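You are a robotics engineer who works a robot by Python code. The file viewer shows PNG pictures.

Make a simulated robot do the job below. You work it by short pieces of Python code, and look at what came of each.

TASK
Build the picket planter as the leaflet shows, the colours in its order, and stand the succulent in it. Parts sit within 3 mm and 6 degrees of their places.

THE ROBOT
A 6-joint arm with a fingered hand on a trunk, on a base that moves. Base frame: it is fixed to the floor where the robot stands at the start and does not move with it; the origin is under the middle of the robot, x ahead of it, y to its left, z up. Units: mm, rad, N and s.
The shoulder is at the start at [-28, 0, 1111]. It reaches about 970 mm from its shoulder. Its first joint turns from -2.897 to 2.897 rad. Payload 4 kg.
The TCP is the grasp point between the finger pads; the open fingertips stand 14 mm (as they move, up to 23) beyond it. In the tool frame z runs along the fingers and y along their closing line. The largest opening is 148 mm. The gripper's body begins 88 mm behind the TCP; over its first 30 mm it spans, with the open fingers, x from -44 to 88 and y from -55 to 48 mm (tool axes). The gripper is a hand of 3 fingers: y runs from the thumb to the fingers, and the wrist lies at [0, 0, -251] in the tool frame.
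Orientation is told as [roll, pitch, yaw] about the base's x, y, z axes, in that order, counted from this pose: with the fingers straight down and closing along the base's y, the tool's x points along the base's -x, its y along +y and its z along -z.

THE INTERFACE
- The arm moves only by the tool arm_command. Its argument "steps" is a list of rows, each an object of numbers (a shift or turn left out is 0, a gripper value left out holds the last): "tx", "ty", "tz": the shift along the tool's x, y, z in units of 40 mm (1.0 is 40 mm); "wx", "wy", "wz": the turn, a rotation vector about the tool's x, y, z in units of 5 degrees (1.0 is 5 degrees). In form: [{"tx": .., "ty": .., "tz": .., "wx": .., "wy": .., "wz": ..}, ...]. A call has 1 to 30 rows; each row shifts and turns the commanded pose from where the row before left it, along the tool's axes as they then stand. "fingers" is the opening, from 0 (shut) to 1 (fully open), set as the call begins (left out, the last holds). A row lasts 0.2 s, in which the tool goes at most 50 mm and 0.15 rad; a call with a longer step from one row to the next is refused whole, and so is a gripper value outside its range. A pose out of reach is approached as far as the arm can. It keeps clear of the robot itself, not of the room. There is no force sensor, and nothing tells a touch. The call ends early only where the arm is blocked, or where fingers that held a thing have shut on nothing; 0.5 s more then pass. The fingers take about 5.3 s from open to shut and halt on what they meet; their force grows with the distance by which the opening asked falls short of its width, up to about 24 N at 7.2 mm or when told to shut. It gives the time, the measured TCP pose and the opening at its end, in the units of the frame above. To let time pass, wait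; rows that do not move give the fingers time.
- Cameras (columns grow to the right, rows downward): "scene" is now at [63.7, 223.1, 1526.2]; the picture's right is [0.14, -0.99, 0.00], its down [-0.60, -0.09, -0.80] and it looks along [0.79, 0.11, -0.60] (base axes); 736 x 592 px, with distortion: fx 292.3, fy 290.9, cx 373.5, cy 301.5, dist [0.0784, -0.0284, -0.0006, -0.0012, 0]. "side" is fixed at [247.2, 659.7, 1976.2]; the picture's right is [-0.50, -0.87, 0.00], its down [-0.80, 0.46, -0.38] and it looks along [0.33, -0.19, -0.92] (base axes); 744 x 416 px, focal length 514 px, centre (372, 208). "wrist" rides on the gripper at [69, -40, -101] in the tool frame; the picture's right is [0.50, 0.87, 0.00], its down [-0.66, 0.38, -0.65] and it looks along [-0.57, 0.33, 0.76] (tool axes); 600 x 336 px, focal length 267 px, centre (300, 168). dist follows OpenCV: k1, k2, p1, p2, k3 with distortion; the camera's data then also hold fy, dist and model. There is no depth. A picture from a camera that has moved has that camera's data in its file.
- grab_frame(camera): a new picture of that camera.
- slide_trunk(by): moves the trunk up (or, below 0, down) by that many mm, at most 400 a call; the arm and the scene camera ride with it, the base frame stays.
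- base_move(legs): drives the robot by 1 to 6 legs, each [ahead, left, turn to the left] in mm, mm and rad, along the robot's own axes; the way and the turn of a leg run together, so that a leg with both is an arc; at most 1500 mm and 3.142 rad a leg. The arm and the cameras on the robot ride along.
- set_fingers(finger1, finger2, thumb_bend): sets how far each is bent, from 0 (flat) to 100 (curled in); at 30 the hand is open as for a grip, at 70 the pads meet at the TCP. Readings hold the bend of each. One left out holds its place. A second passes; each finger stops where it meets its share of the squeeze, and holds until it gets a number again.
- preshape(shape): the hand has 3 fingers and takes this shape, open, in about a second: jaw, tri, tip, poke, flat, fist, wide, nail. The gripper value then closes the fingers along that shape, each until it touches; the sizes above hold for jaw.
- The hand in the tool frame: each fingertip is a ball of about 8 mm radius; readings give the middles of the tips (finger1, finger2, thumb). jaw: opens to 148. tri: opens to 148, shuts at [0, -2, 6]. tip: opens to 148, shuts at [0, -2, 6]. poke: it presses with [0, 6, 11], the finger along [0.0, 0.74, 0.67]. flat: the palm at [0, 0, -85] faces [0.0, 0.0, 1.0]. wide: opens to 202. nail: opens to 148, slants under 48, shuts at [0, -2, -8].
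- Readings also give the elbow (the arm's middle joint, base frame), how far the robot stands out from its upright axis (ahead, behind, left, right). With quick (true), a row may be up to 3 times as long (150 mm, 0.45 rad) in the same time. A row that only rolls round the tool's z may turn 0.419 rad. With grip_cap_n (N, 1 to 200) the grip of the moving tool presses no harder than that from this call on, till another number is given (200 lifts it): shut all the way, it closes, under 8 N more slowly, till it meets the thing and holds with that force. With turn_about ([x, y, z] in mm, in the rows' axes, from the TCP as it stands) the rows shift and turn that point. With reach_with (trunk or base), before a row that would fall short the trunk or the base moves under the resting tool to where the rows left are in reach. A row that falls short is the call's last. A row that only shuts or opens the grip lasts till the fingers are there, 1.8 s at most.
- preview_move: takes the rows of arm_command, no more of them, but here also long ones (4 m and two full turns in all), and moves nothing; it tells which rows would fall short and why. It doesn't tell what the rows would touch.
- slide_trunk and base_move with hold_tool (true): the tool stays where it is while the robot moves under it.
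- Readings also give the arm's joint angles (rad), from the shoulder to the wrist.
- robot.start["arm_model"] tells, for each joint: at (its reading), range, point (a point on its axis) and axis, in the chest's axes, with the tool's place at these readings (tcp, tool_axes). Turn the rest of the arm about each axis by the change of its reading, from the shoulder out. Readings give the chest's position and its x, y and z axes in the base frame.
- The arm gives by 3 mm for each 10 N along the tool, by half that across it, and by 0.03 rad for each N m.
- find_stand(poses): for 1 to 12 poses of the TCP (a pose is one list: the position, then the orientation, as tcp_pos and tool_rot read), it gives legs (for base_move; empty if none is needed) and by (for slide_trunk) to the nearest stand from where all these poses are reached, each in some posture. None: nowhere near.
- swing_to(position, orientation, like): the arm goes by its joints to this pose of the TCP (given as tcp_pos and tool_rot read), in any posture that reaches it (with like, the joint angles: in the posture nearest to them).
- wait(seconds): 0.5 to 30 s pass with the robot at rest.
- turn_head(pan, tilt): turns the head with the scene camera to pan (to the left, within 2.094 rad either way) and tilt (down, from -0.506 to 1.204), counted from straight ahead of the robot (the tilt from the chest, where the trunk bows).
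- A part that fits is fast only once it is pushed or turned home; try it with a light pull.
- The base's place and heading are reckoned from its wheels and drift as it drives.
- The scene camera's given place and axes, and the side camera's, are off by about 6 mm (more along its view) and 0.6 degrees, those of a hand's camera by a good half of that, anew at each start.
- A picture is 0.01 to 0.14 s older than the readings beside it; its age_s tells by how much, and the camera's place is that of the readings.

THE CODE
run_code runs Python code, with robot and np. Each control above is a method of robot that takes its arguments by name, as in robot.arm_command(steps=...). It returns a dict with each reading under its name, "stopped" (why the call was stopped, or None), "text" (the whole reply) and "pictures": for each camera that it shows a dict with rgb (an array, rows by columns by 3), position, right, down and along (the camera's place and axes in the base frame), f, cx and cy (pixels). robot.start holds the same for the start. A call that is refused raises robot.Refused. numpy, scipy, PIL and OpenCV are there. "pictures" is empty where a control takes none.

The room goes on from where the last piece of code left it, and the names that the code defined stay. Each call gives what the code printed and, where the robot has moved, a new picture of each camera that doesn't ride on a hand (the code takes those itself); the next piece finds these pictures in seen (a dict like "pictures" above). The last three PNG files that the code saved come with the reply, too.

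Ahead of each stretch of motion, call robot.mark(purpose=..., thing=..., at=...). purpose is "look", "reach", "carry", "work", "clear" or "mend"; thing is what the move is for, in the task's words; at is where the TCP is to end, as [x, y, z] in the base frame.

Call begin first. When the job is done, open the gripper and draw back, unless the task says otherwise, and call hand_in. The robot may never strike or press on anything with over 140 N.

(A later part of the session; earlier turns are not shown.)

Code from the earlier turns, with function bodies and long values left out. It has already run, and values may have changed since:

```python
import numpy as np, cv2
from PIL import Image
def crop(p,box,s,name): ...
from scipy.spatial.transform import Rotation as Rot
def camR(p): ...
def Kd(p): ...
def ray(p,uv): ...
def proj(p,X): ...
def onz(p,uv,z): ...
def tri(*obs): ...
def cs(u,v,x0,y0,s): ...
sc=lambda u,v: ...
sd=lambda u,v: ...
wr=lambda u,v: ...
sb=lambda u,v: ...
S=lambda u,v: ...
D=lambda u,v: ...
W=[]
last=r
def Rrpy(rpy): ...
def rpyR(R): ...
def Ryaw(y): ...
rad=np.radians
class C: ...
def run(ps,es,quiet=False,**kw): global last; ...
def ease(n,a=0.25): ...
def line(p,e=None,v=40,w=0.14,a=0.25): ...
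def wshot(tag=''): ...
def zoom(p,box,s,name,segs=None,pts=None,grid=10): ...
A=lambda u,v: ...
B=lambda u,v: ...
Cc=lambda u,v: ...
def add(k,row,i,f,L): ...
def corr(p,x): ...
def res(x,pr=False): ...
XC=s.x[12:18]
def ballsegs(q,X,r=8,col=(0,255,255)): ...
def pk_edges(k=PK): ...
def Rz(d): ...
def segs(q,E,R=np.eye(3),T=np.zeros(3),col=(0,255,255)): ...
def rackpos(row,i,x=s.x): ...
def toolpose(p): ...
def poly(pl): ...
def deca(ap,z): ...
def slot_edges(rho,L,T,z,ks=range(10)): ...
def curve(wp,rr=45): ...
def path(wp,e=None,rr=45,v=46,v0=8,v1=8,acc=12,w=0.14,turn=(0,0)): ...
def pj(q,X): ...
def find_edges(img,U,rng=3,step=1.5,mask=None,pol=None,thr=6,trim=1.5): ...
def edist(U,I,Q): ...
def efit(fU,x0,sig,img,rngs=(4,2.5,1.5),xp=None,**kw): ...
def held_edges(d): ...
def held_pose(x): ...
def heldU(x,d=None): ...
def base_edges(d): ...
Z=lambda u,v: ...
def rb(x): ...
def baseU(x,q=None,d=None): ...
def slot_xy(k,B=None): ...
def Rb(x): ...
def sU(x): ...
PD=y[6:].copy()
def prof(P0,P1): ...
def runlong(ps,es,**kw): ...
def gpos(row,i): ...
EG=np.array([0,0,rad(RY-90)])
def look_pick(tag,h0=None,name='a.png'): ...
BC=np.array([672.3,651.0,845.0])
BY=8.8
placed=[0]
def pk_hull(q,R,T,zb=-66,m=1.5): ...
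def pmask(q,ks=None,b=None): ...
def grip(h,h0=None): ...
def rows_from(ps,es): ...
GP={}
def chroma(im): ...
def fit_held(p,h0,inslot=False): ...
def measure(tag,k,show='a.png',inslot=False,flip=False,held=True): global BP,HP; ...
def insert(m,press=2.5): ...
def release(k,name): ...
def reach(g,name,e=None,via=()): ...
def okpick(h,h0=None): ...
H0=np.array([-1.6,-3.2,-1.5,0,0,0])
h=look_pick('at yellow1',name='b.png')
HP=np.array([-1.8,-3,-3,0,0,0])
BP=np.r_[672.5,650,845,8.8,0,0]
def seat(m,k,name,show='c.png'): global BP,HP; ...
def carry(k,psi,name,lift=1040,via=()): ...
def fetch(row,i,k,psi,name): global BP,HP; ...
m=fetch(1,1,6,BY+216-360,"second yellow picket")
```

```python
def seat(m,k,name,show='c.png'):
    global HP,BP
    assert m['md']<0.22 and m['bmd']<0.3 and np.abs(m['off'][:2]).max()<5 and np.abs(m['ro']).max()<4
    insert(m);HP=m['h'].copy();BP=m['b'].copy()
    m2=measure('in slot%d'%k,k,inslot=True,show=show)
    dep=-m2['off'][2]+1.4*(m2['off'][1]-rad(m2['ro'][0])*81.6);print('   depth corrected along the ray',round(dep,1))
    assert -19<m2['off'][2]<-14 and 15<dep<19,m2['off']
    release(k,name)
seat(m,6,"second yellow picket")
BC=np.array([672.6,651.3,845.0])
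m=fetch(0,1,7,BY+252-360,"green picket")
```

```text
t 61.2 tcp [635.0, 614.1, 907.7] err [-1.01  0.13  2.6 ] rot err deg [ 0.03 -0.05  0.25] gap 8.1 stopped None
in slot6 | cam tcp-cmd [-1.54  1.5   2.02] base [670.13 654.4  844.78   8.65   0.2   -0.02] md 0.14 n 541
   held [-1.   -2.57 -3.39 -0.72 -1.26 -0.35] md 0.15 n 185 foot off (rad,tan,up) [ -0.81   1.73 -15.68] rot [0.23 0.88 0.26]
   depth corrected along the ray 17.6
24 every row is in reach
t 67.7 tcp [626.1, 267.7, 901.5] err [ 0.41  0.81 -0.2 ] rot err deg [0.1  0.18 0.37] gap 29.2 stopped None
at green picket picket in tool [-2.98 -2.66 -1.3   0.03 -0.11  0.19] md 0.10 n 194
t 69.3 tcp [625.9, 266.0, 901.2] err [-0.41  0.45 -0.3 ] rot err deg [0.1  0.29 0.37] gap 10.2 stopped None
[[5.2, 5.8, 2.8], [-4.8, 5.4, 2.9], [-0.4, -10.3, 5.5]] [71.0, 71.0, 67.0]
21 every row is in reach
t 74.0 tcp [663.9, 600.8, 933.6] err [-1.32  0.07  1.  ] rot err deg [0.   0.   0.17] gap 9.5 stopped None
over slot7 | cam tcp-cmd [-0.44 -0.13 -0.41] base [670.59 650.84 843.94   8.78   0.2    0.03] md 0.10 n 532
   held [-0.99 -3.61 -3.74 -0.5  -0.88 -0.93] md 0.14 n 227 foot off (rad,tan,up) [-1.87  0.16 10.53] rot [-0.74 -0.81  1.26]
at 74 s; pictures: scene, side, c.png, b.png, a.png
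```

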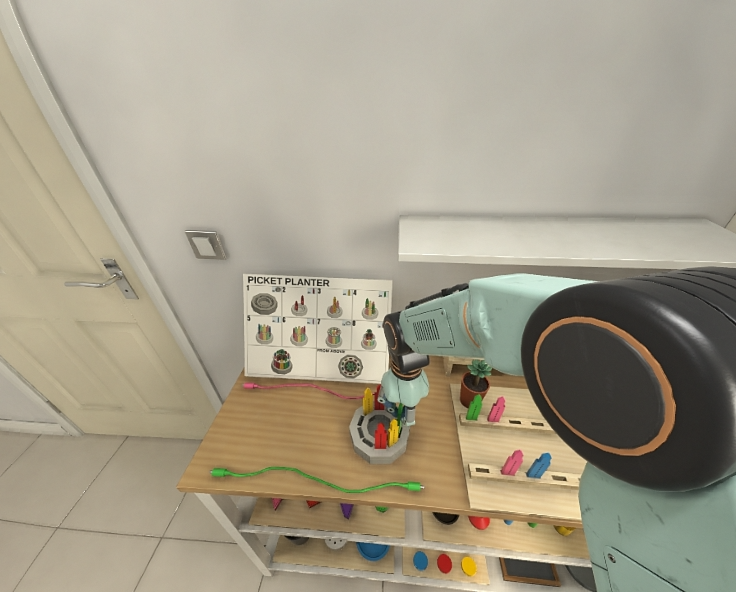

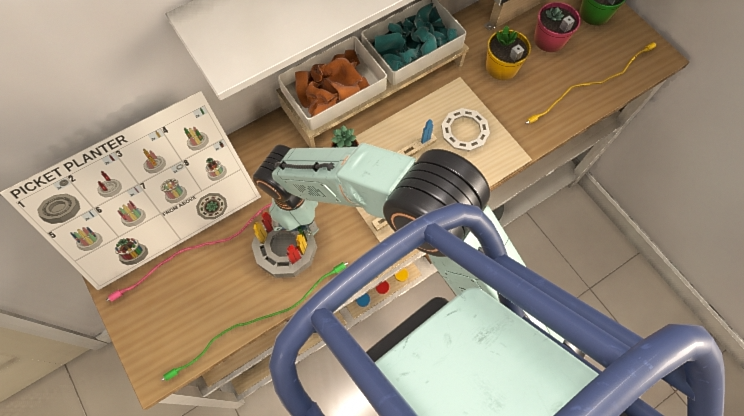

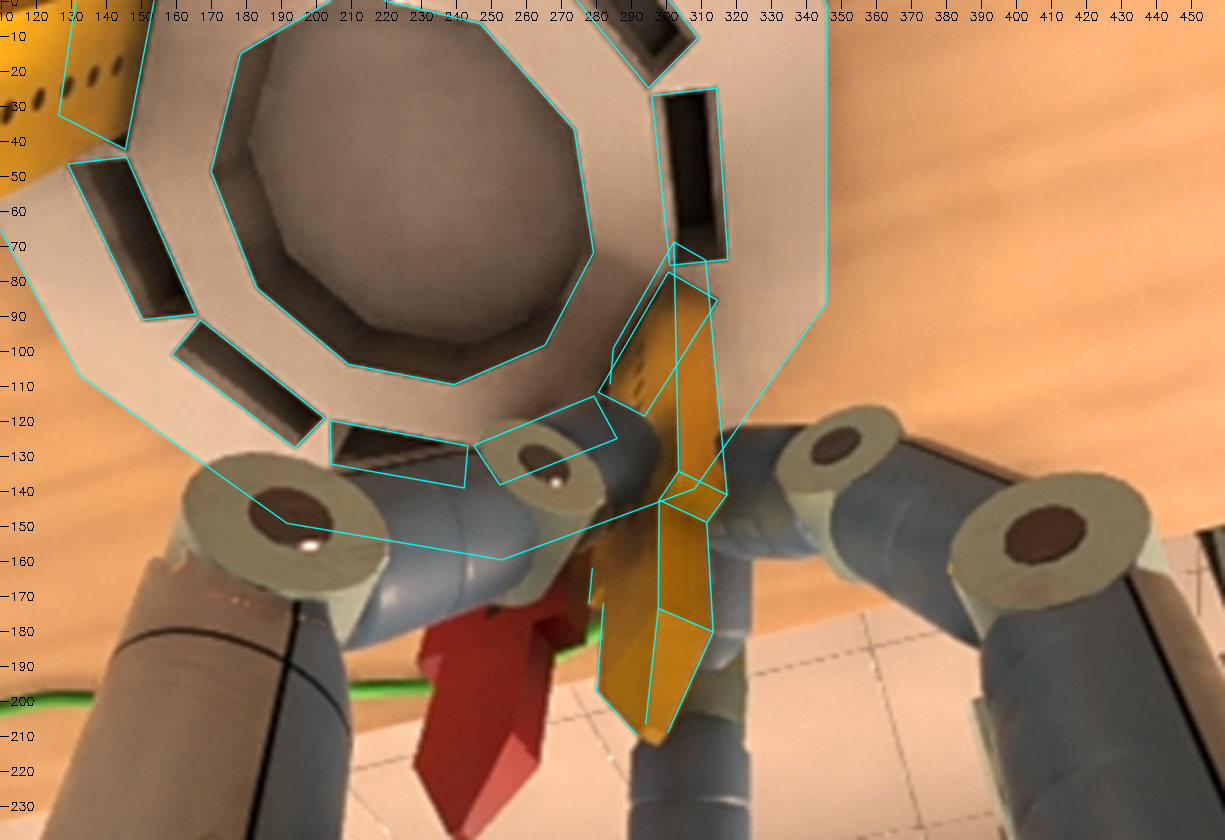

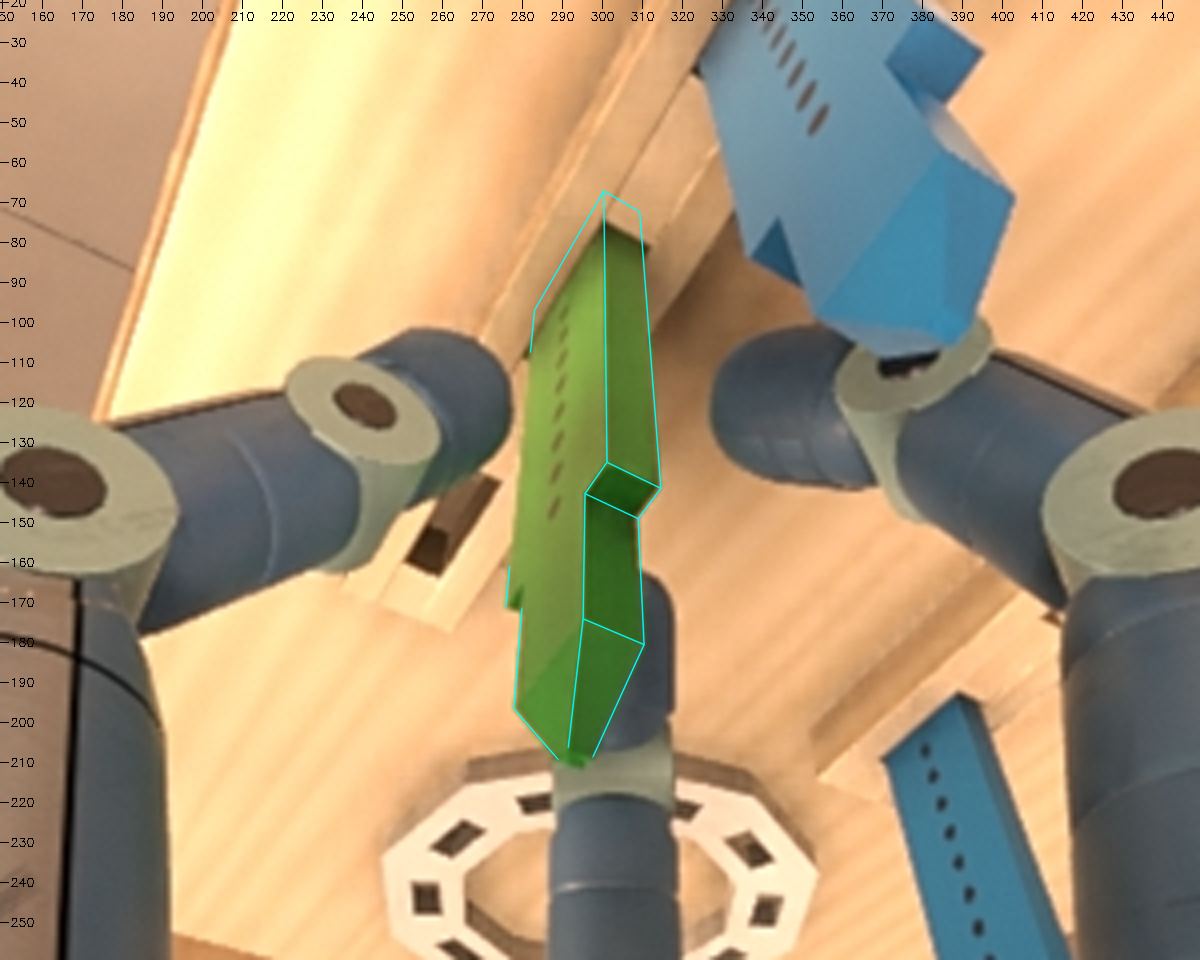

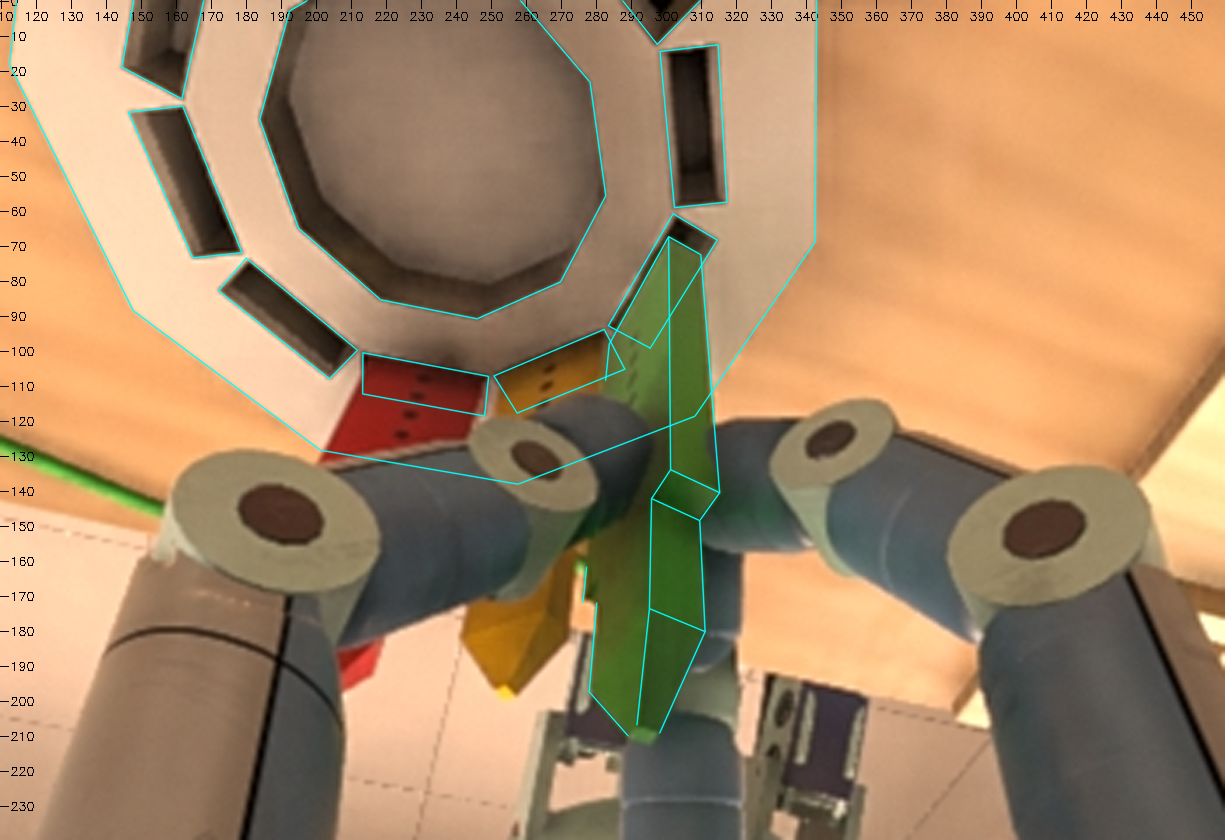

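```python
for i,p in enumerate(W): print(i,p['tag'],end='; ')
def circ(r,z,n=36,a0=0,a1=360): 
    a=rad(np.linspace(a0,a1,n+1));P_=np.c_[r*np.cos(a),r*np.sin(a),np.full(n+1,z)];return np.stack([P_[:-1],P_[1:]],1)
PC=np.array([793,423,0.])
E=np.r_[circ(25,823),circ(30,905),circ(5,900),circ(5,950),circ(26,960)]
c1=zoom(W[0],(285,145,360,255),7,None,segs(corr(W[0],XC),E,T=PC))
c2=zoom(W[4],(180,190,275,336),5,None,segs(corr(W[4],XC),E,T=PC))
Image.fromarray(np.hstack([c1[:730],c2])).save('a.png')
zoom(W[1],(380,0,600,100),6,'b.png',segs(corr(W[1],XC),E,T=PC))
k=[i for i,p in enumerate(W) if p['tag']=='over slot1'][0]
zoom(W[k],(0,170,140,336),6,'c.png',segs(corr(W[k],XC),E,T=PC));
```

```text
0 arrive; 1 above red1; 2 at red1; 3 grip red1; 4 over slot0; 5 near slot0; 6 in slot0; 7 press slot0; 8 pull slot0; 9 press2 slot0; 10 press2 slot0 b; 11 pull2 slot0; 12 released slot0; 13 at red2; 14 over slot5; 15 in slot5; 16 at yellow1; 17 over slot1; 18 in slot1; 19 at second yellow picket; 20 over slot6; 21 in slot6; 22 at green picket; 23 over slot7;
at 74 s; pictures: a.png, b.png, c.png
```

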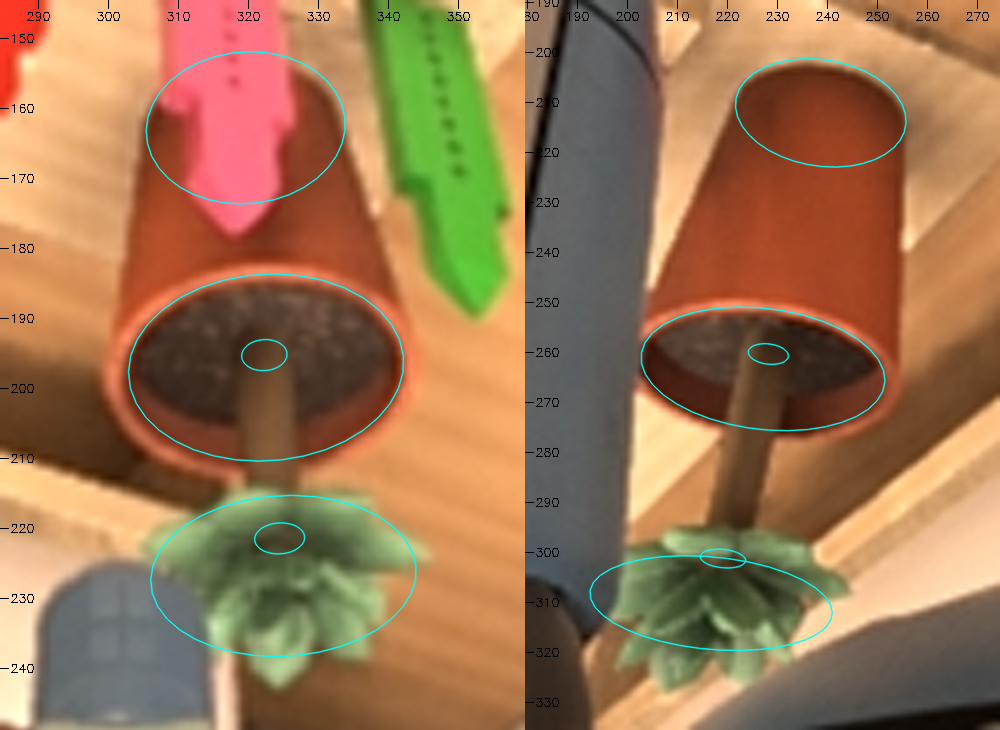

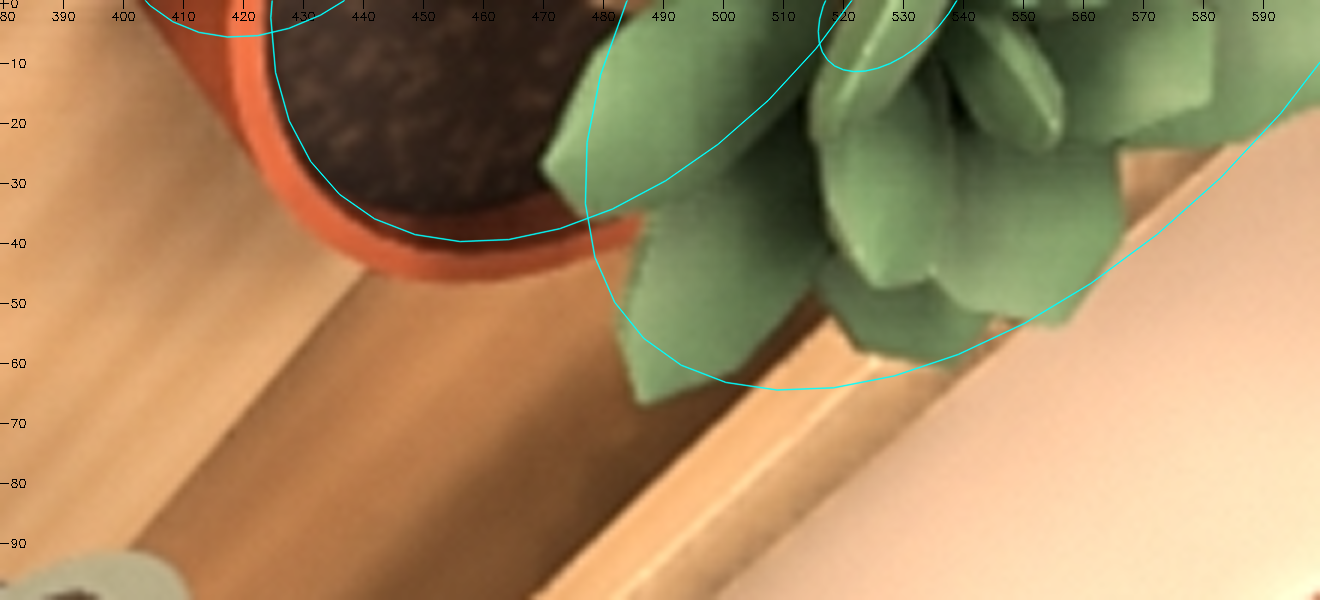

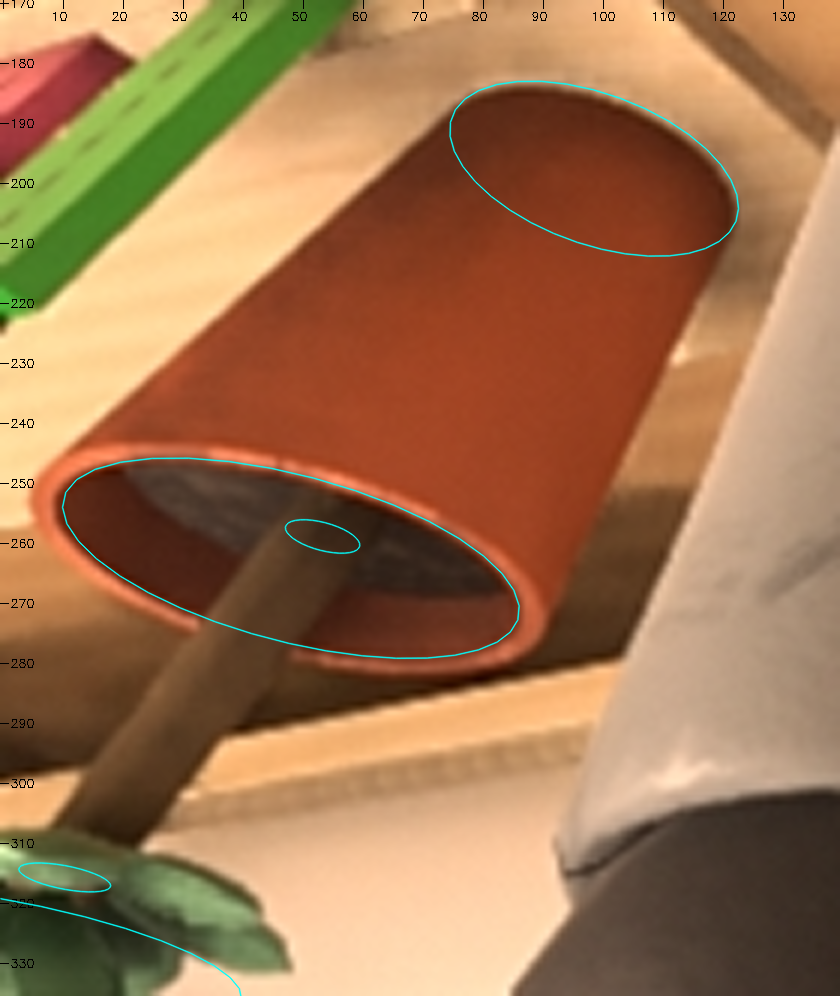

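```python
seat(m,7,"green picket")
reach(gpos(1,4)+[-2.2,1.2,-0.3],"second green picket")
h=look_pick('at green2',h0=H0+[-0.6,2.2,0.4,0,0,0],name='b.png')
crop(W[-1],(0,0,600,336),2.5,'a.png')
```

```text
t 76.1 tcp [662.4, 598.2, 906.6] err [-1.41  0.28  3.11] rot err deg [-0.03 -0.12  0.52] gap 10.6 stopped None
in slot7 | cam tcp-cmd [-0.22  0.    3.14] base [669.95 651.86 844.66   8.74   0.19   0.14] md 0.17 n 618
   held [-1.08 -3.24 -3.9   0.55 -0.86 -0.73] md 0.15 n 192 foot off (rad,tan,up) [ -0.55   0.86 -15.53] rot [-0.19  1.25  0.08]
   depth corrected along the ray 17.1
19 every row is in reach
t 81.5 tcp [733.4, 429.9, 902.3] err [-0.34 -0.12  0.2 ] rot err deg [-0.29 -0.02  0.37] gap 29.9 stopped None
at green2 picket in tool [-2.33 -0.36 -1.08  0.03  0.08  0.15] md 0.12 n 184
at 82 s; pictures: scene, side, c.png, b.png, a.png
```

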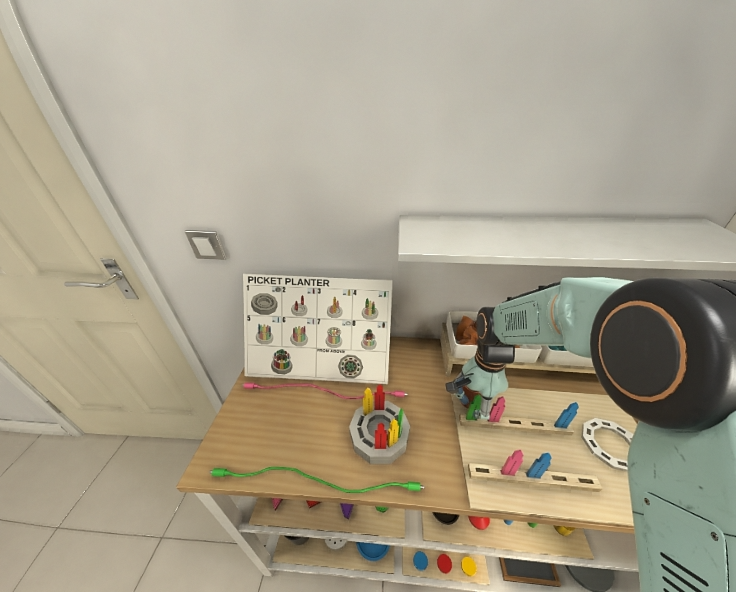

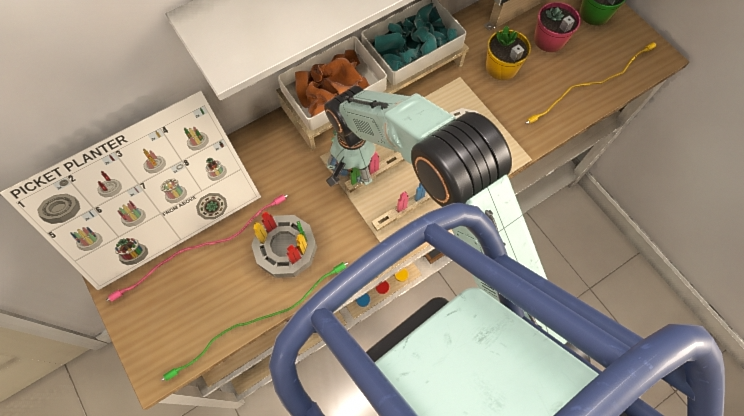

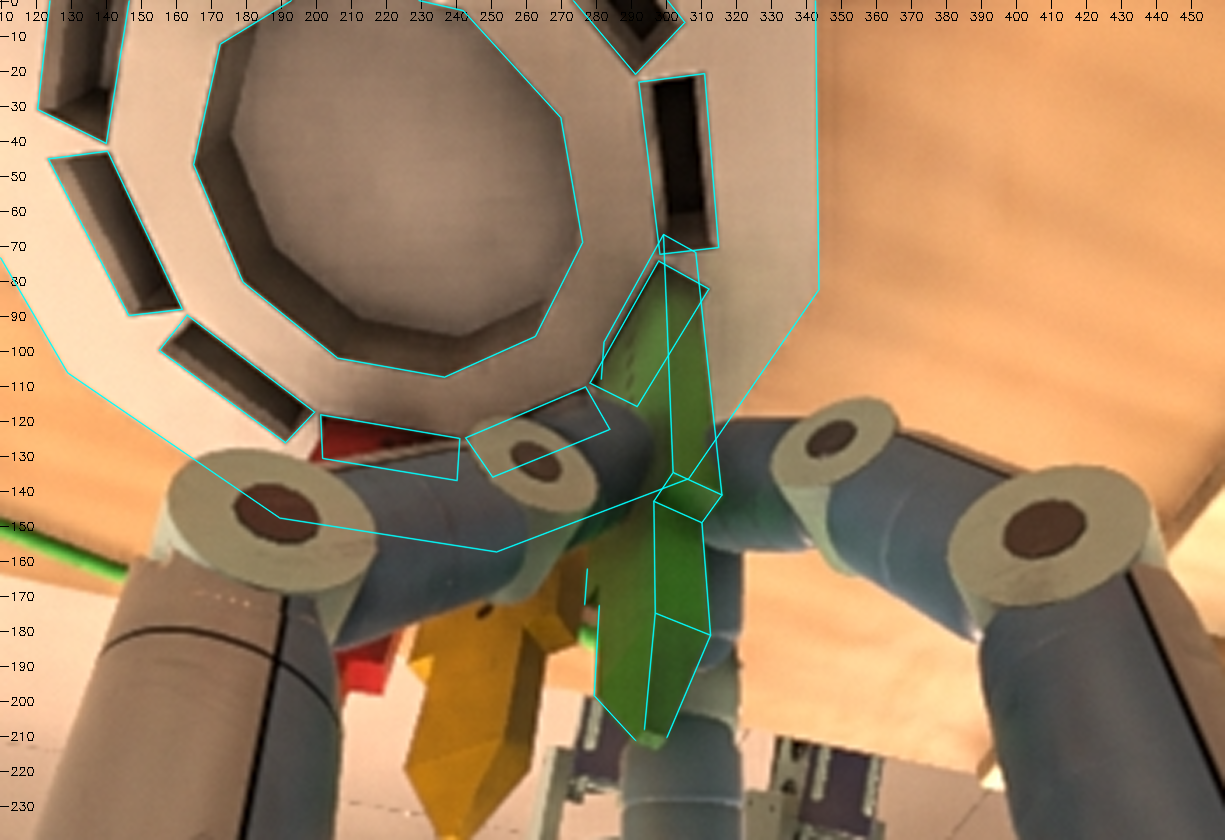

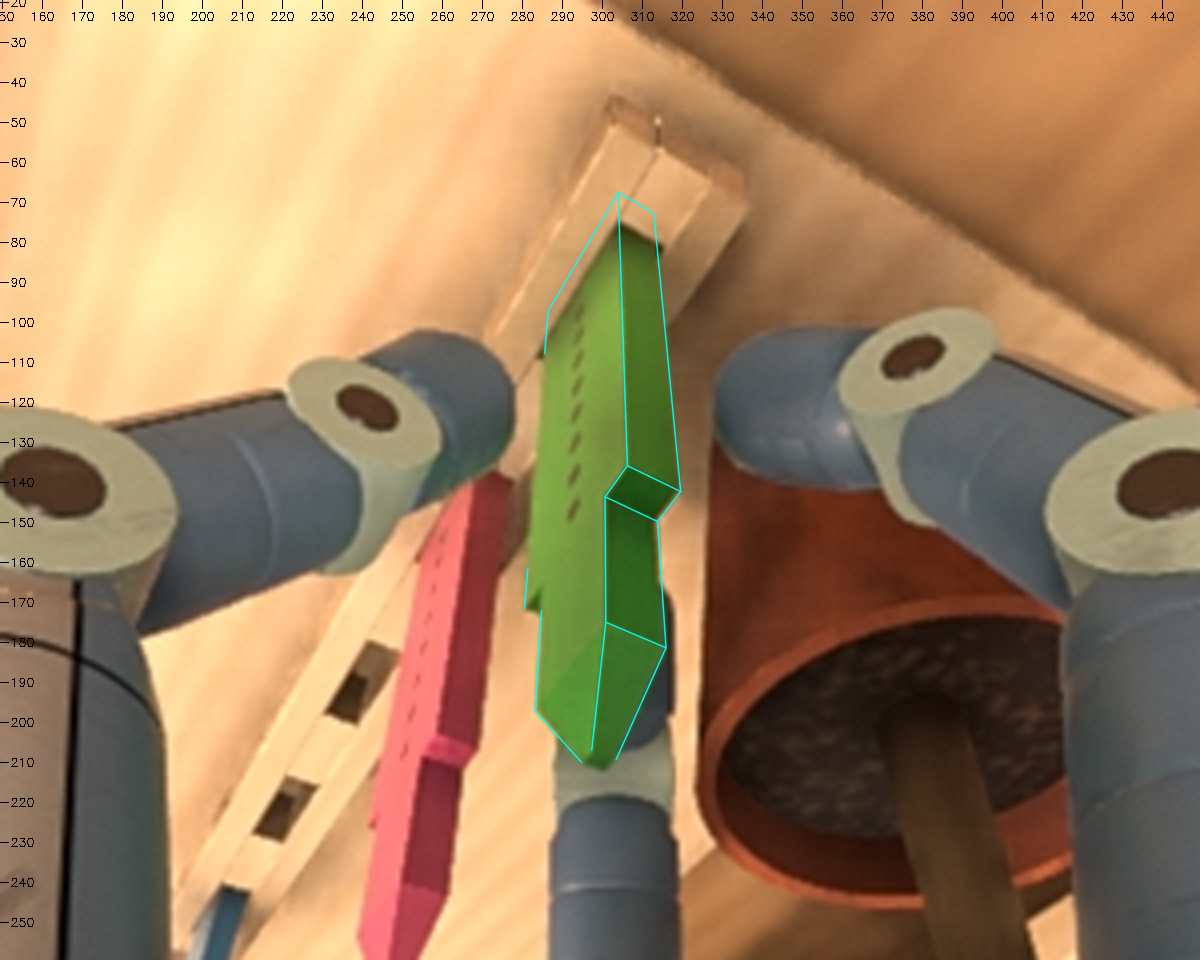

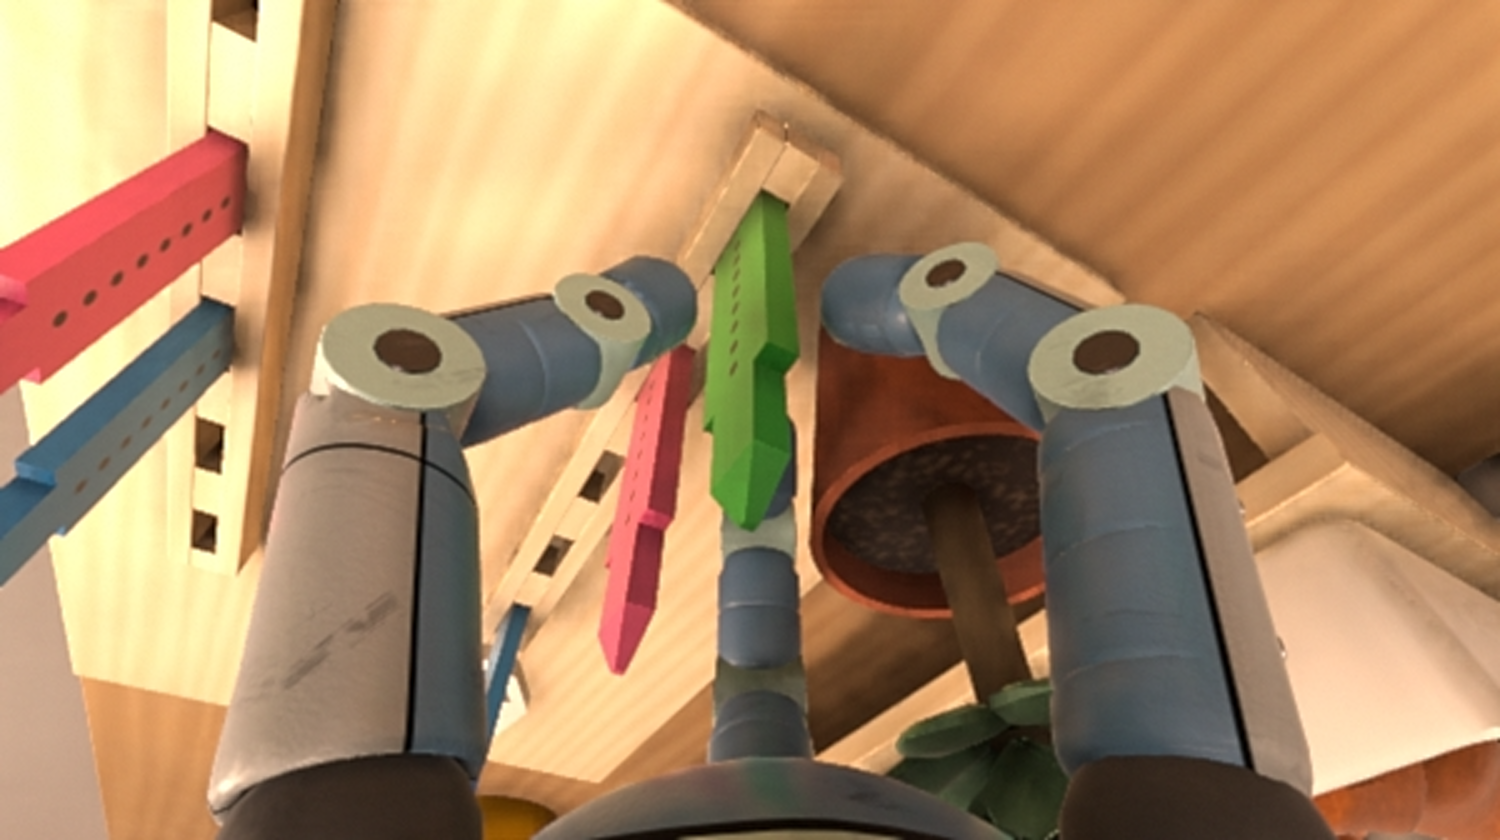

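```python
okpick(h);GP[1,4]=grip(h)
psi=BY+72;carry(2,psi,"second green picket")
HP=np.array([-1.5,-2.7,-3.3,-.8,-.5,0]);BP=np.r_[BC+Rz(psi)@[-1,-1,0],8.8,0,0]
m=measure('over slot2',2)
```

```text
t 83.1 tcp [735.7, 429.7, 902.3] err [-0.93  0.24  0.62] rot err deg [-0.29 -0.02  0.37] gap 10.7 stopped None
[[5.3, 6.4, 3.6], [-5.5, 6.6, 3.0], [0.5, -10.4, 5.2]] [71.0, 71.0, 67.0]
18 every row is in reach
t 87.2 tcp [678.2, 701.3, 933.8] err [-1.78 -0.57  1.2 ] rot err deg [ 0.11 -0.02 -0.14] gap 10.7 stopped None
over slot2 | cam tcp-cmd [-0.99  0.61 -0.45] base [674.33 652.34 844.27   8.77  -0.02  -0.  ] md 0.13 n 464
   held [-1.48 -2.03 -2.84 -1.04 -0.38  0.27] md 0.13 n 238 foot off (rad,tan,up) [0.27 1.61 9.12] rot [-0.23 -1.22 -0.26]
at 87 s; pictures: scene, side, a.png
```

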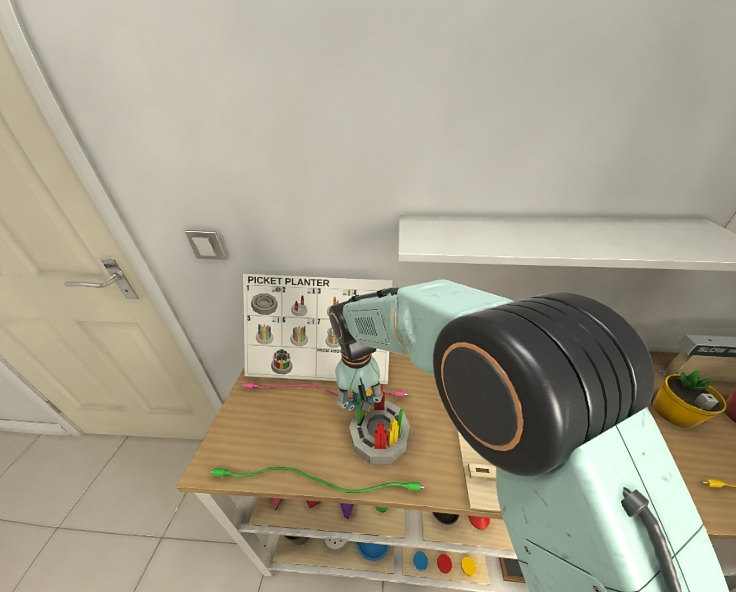

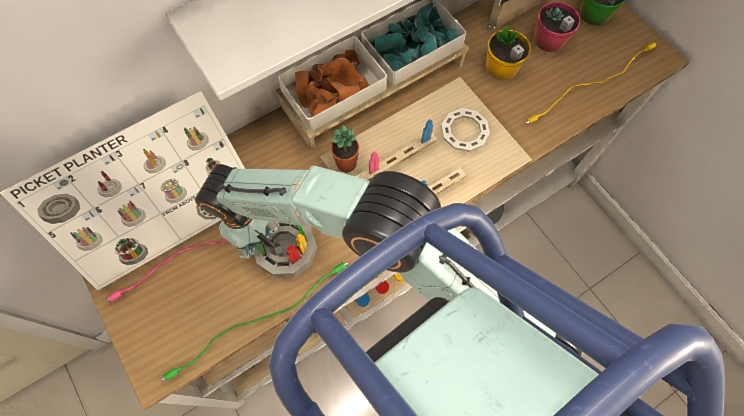

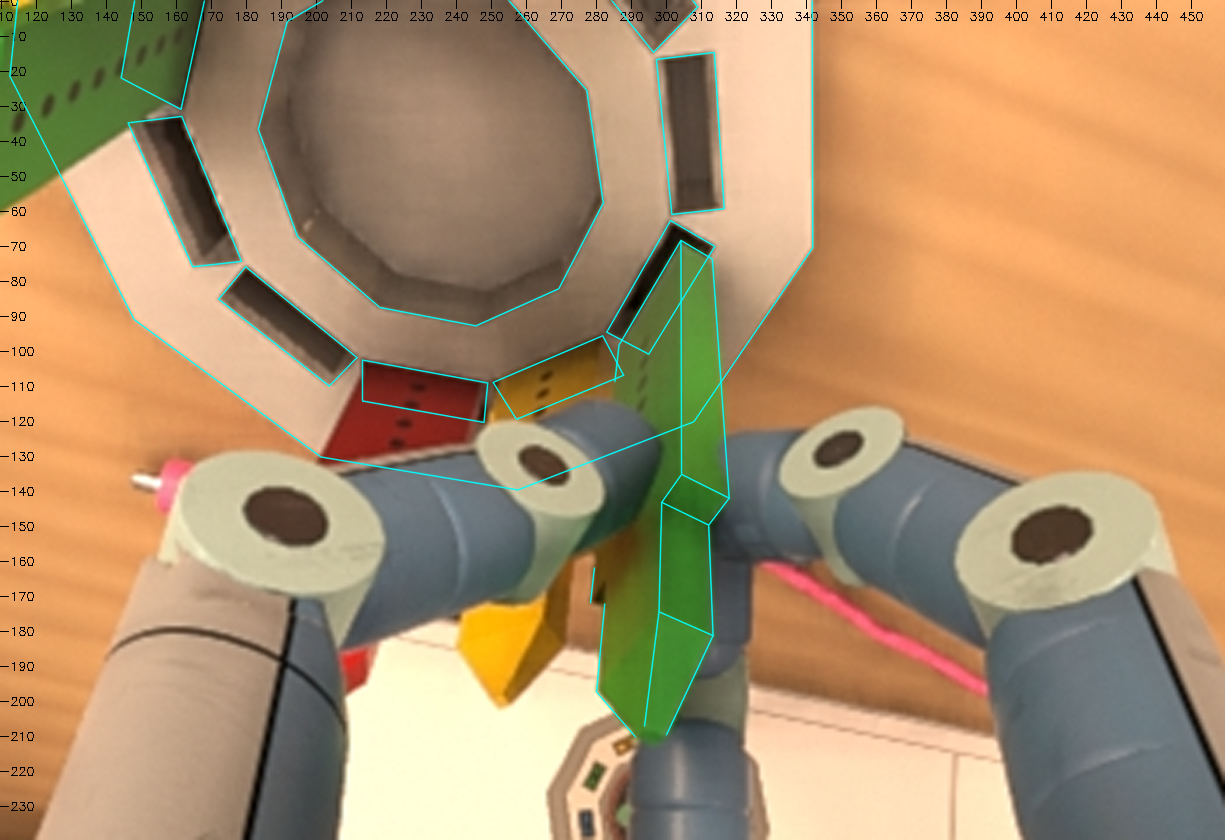

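```python
seat(m,2,"second green picket")
m=fetch(0,2,3,BY+108,"blue picket")
```

```text
t 89.2 tcp [679.6, 702.9, 908.1] err [-2.41 -0.07  3.21] rot err deg [0.14 0.04 0.24] gap 10.8 stopped None
in slot2 | cam tcp-cmd [-1.46  0.32  3.07] base [674.25 651.4  845.66   8.71  -0.1   -0.12] md 0.19 n 513
   held [-0.96 -2.11 -3.81 -0.61 -0.72 -0.1 ] md 0.13 n 185 foot off (rad,tan,up) [ -0.15   0.5  -15.41] rot [-0.35  0.43  0.6 ]
   depth corrected along the ray 16.8
17 every row is in reach
t 94.1 tcp [621.6, 318.7, 901.3] err [-1.01 -0.   -0.4 ] rot err deg [-0.01  0.23  0.31] gap 29.8 stopped None
at blue picket picket in tool [-2.18 -2.57 -0.79 -0.19 -0.32  0.08] md 0.10 n 192
t 95.7 tcp [622.5, 317.5, 901.9] err [-0.78 -0.65  0.91] rot err deg [-0.01  0.23  0.31] gap 9.8 stopped None
[[5.7, 6.1, 2.8], [-5.9, 5.4, 2.6], [-0.8, -11.8, 4.7]] [71.0, 71.0, 68.0]
23 every row is in reach
t 100.8 tcp [648.0, 695.9, 933.7] err [-0.85 -0.65  1.1 ] rot err deg [-0.03  0.18  0.47] gap 9.2 stopped None
over slot3 | cam tcp-cmd [-2.49  0.39 -0.17] base [673.16 653.18 844.1    8.85   0.02  -0.02] md 0.10 n 379
   held [-1.32 -3.11 -3.2  -0.26 -0.11 -0.32] md 0.11 n 247 foot off (rad,tan,up) [-1.2   2.76  9.89] rot [-0.01 -0.27  0.76]
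at 101 s; pictures: scene, side, c.png, b.png, a.png
```

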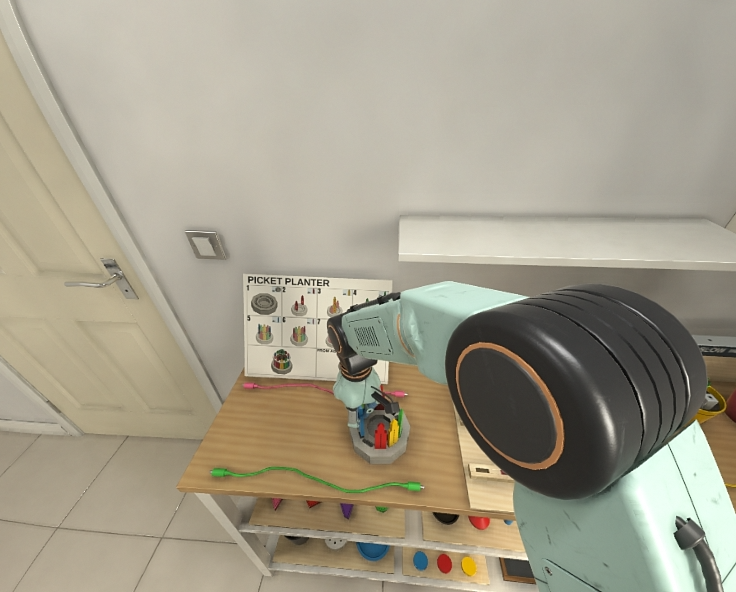

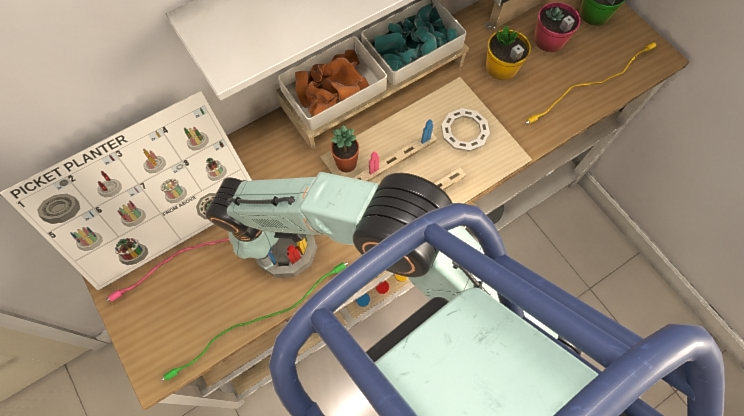

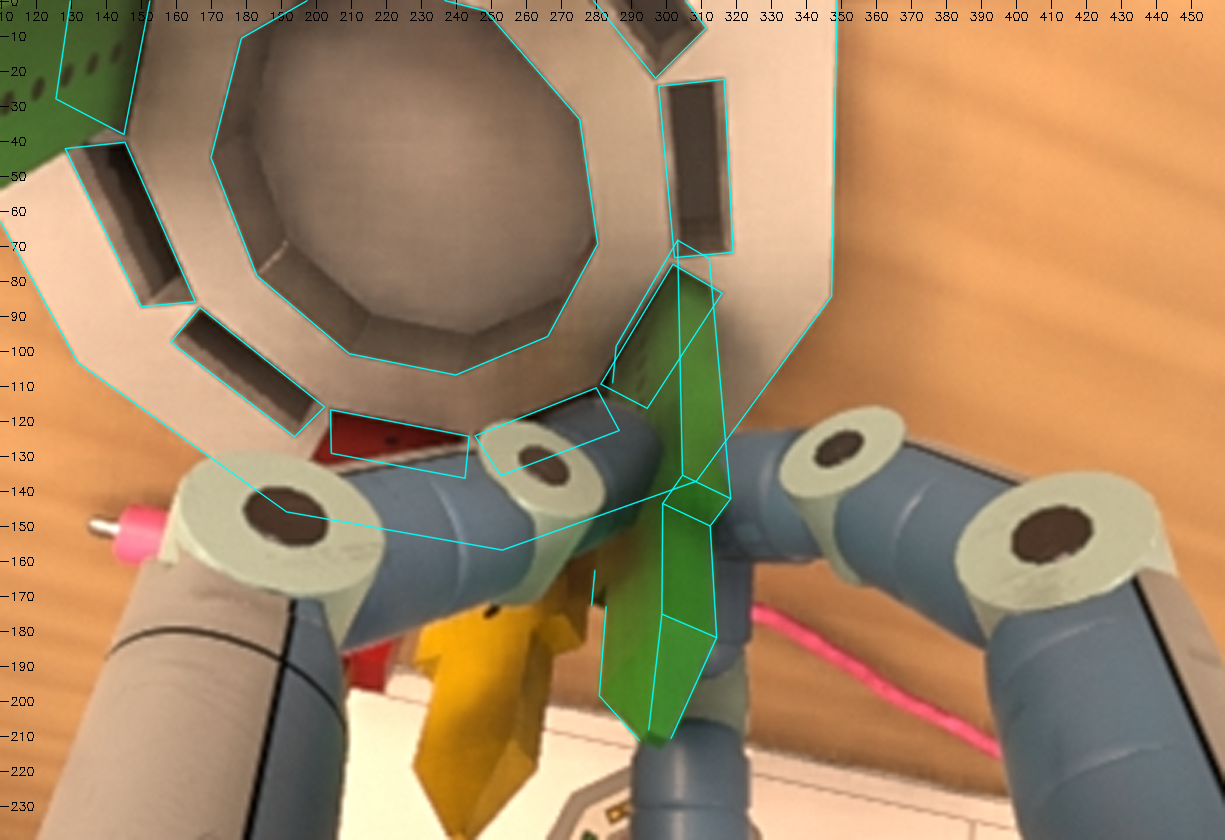

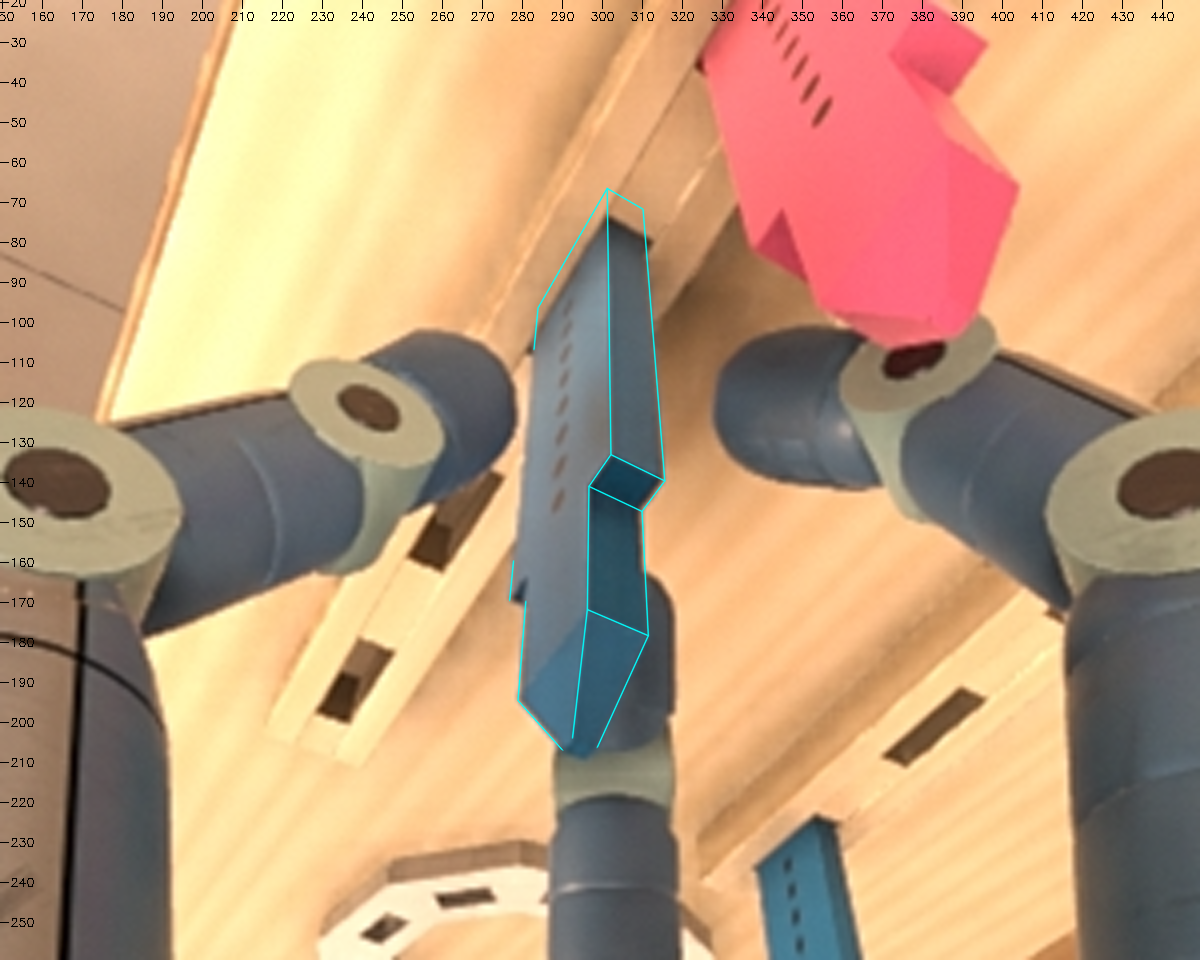

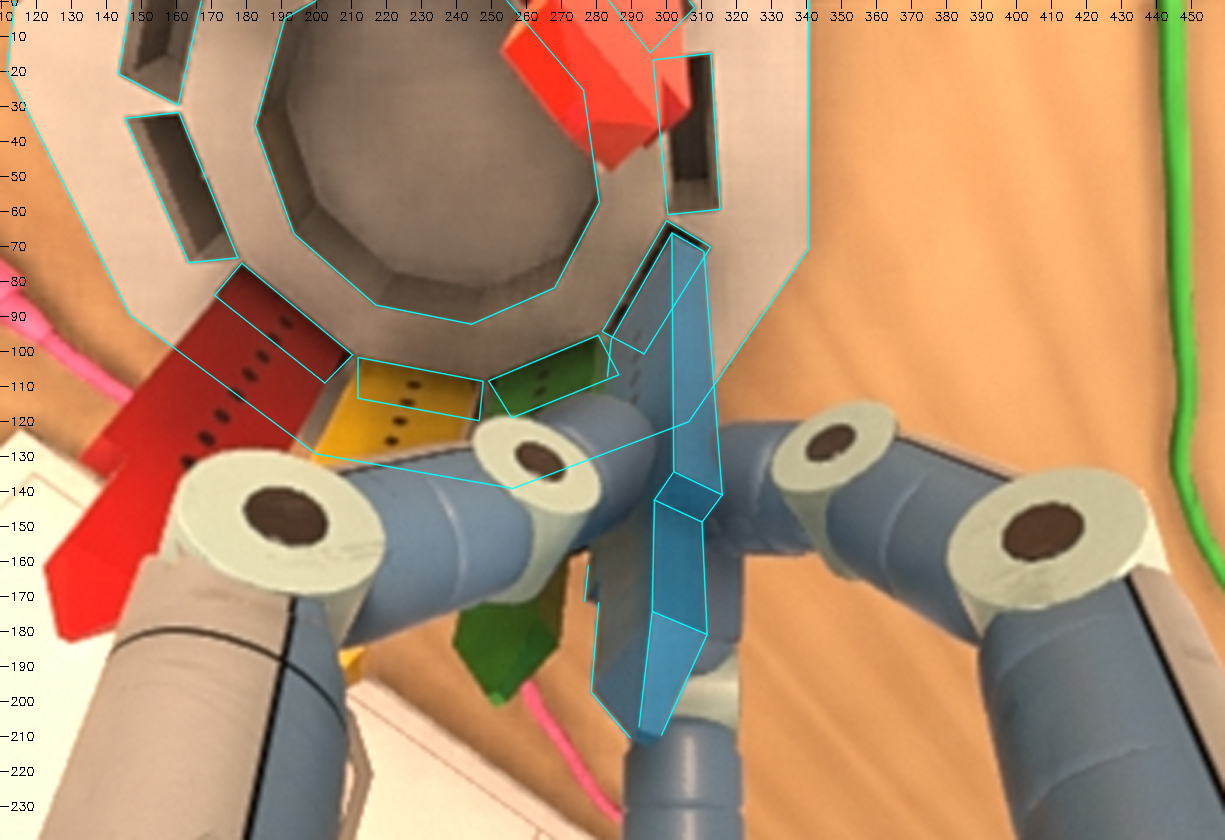

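```python
seat(m,3,"blue picket")
BC=np.array([673.2,651.0,845.0])
m=fetch(1,0,8,BY+288-360,"second blue picket")
```

```text
t 102.7 tcp [648.9, 697.6, 908.9] err [-1.76 -1.62  4.75] rot err deg [-0.17  0.04  0.2 ] gap 10.0 stopped None
in slot3 | cam tcp-cmd [-3.16 -1.14  1.99] base [673.18 651.85 843.78   8.93   0.1   -0.  ] md 0.12 n 393
   held [-1.28 -3.01 -3.35  0.01 -0.18 -0.44] md 0.11 n 195 foot off (rad,tan,up) [ -0.45   0.67 -15.97] rot [ 0.01  0.53 -0.23]
   depth corrected along the ray 16.9
21 every row is in reach
t 108.6 tcp [748.5, 221.6, 901.5] err [ 0.24 -0.58 -0.2 ] rot err deg [-0.18  0.16  0.43] gap 30.5 stopped None
at second blue picket picket in tool [-1.54 -3.12 -1.24  0.2   0.08  1.6 ] md 0.14 n 193
t 111.4 tcp [748.5, 221.7, 901.7] err [ 0.17 -0.55  0.26] rot err deg [-0.24  0.16  0.43] gap 9.0 stopped None
[[5.4, 5.0, 3.8], [-4.9, 5.4, 4.4], [0.1, -12.4, 5.0]] [71.0, 71.0, 67.0]
18 every row is in reach
t 115.3 tcp [694.9, 605.9, 932.0] err [-2.05  0.15 -0.6 ] rot err deg [-0.15  0.18  0.33] gap 9.0 stopped None
over slot8 | cam tcp-cmd [-0.88  0.53 -0.6 ] base [669.84 651.21 843.89   8.78   0.19   0.03] md 0.09 n 299
   held [-1.43 -3.09 -2.39 -1.19 -1.75  0.5 ] md 0.11 n 215 foot off (rad,tan,up) [ 0.93 -0.94  9.11] rot [-1.94 -1.43 -0.3 ]
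at 115 s; pictures: scene, side, c.png, b.png, a.png
```

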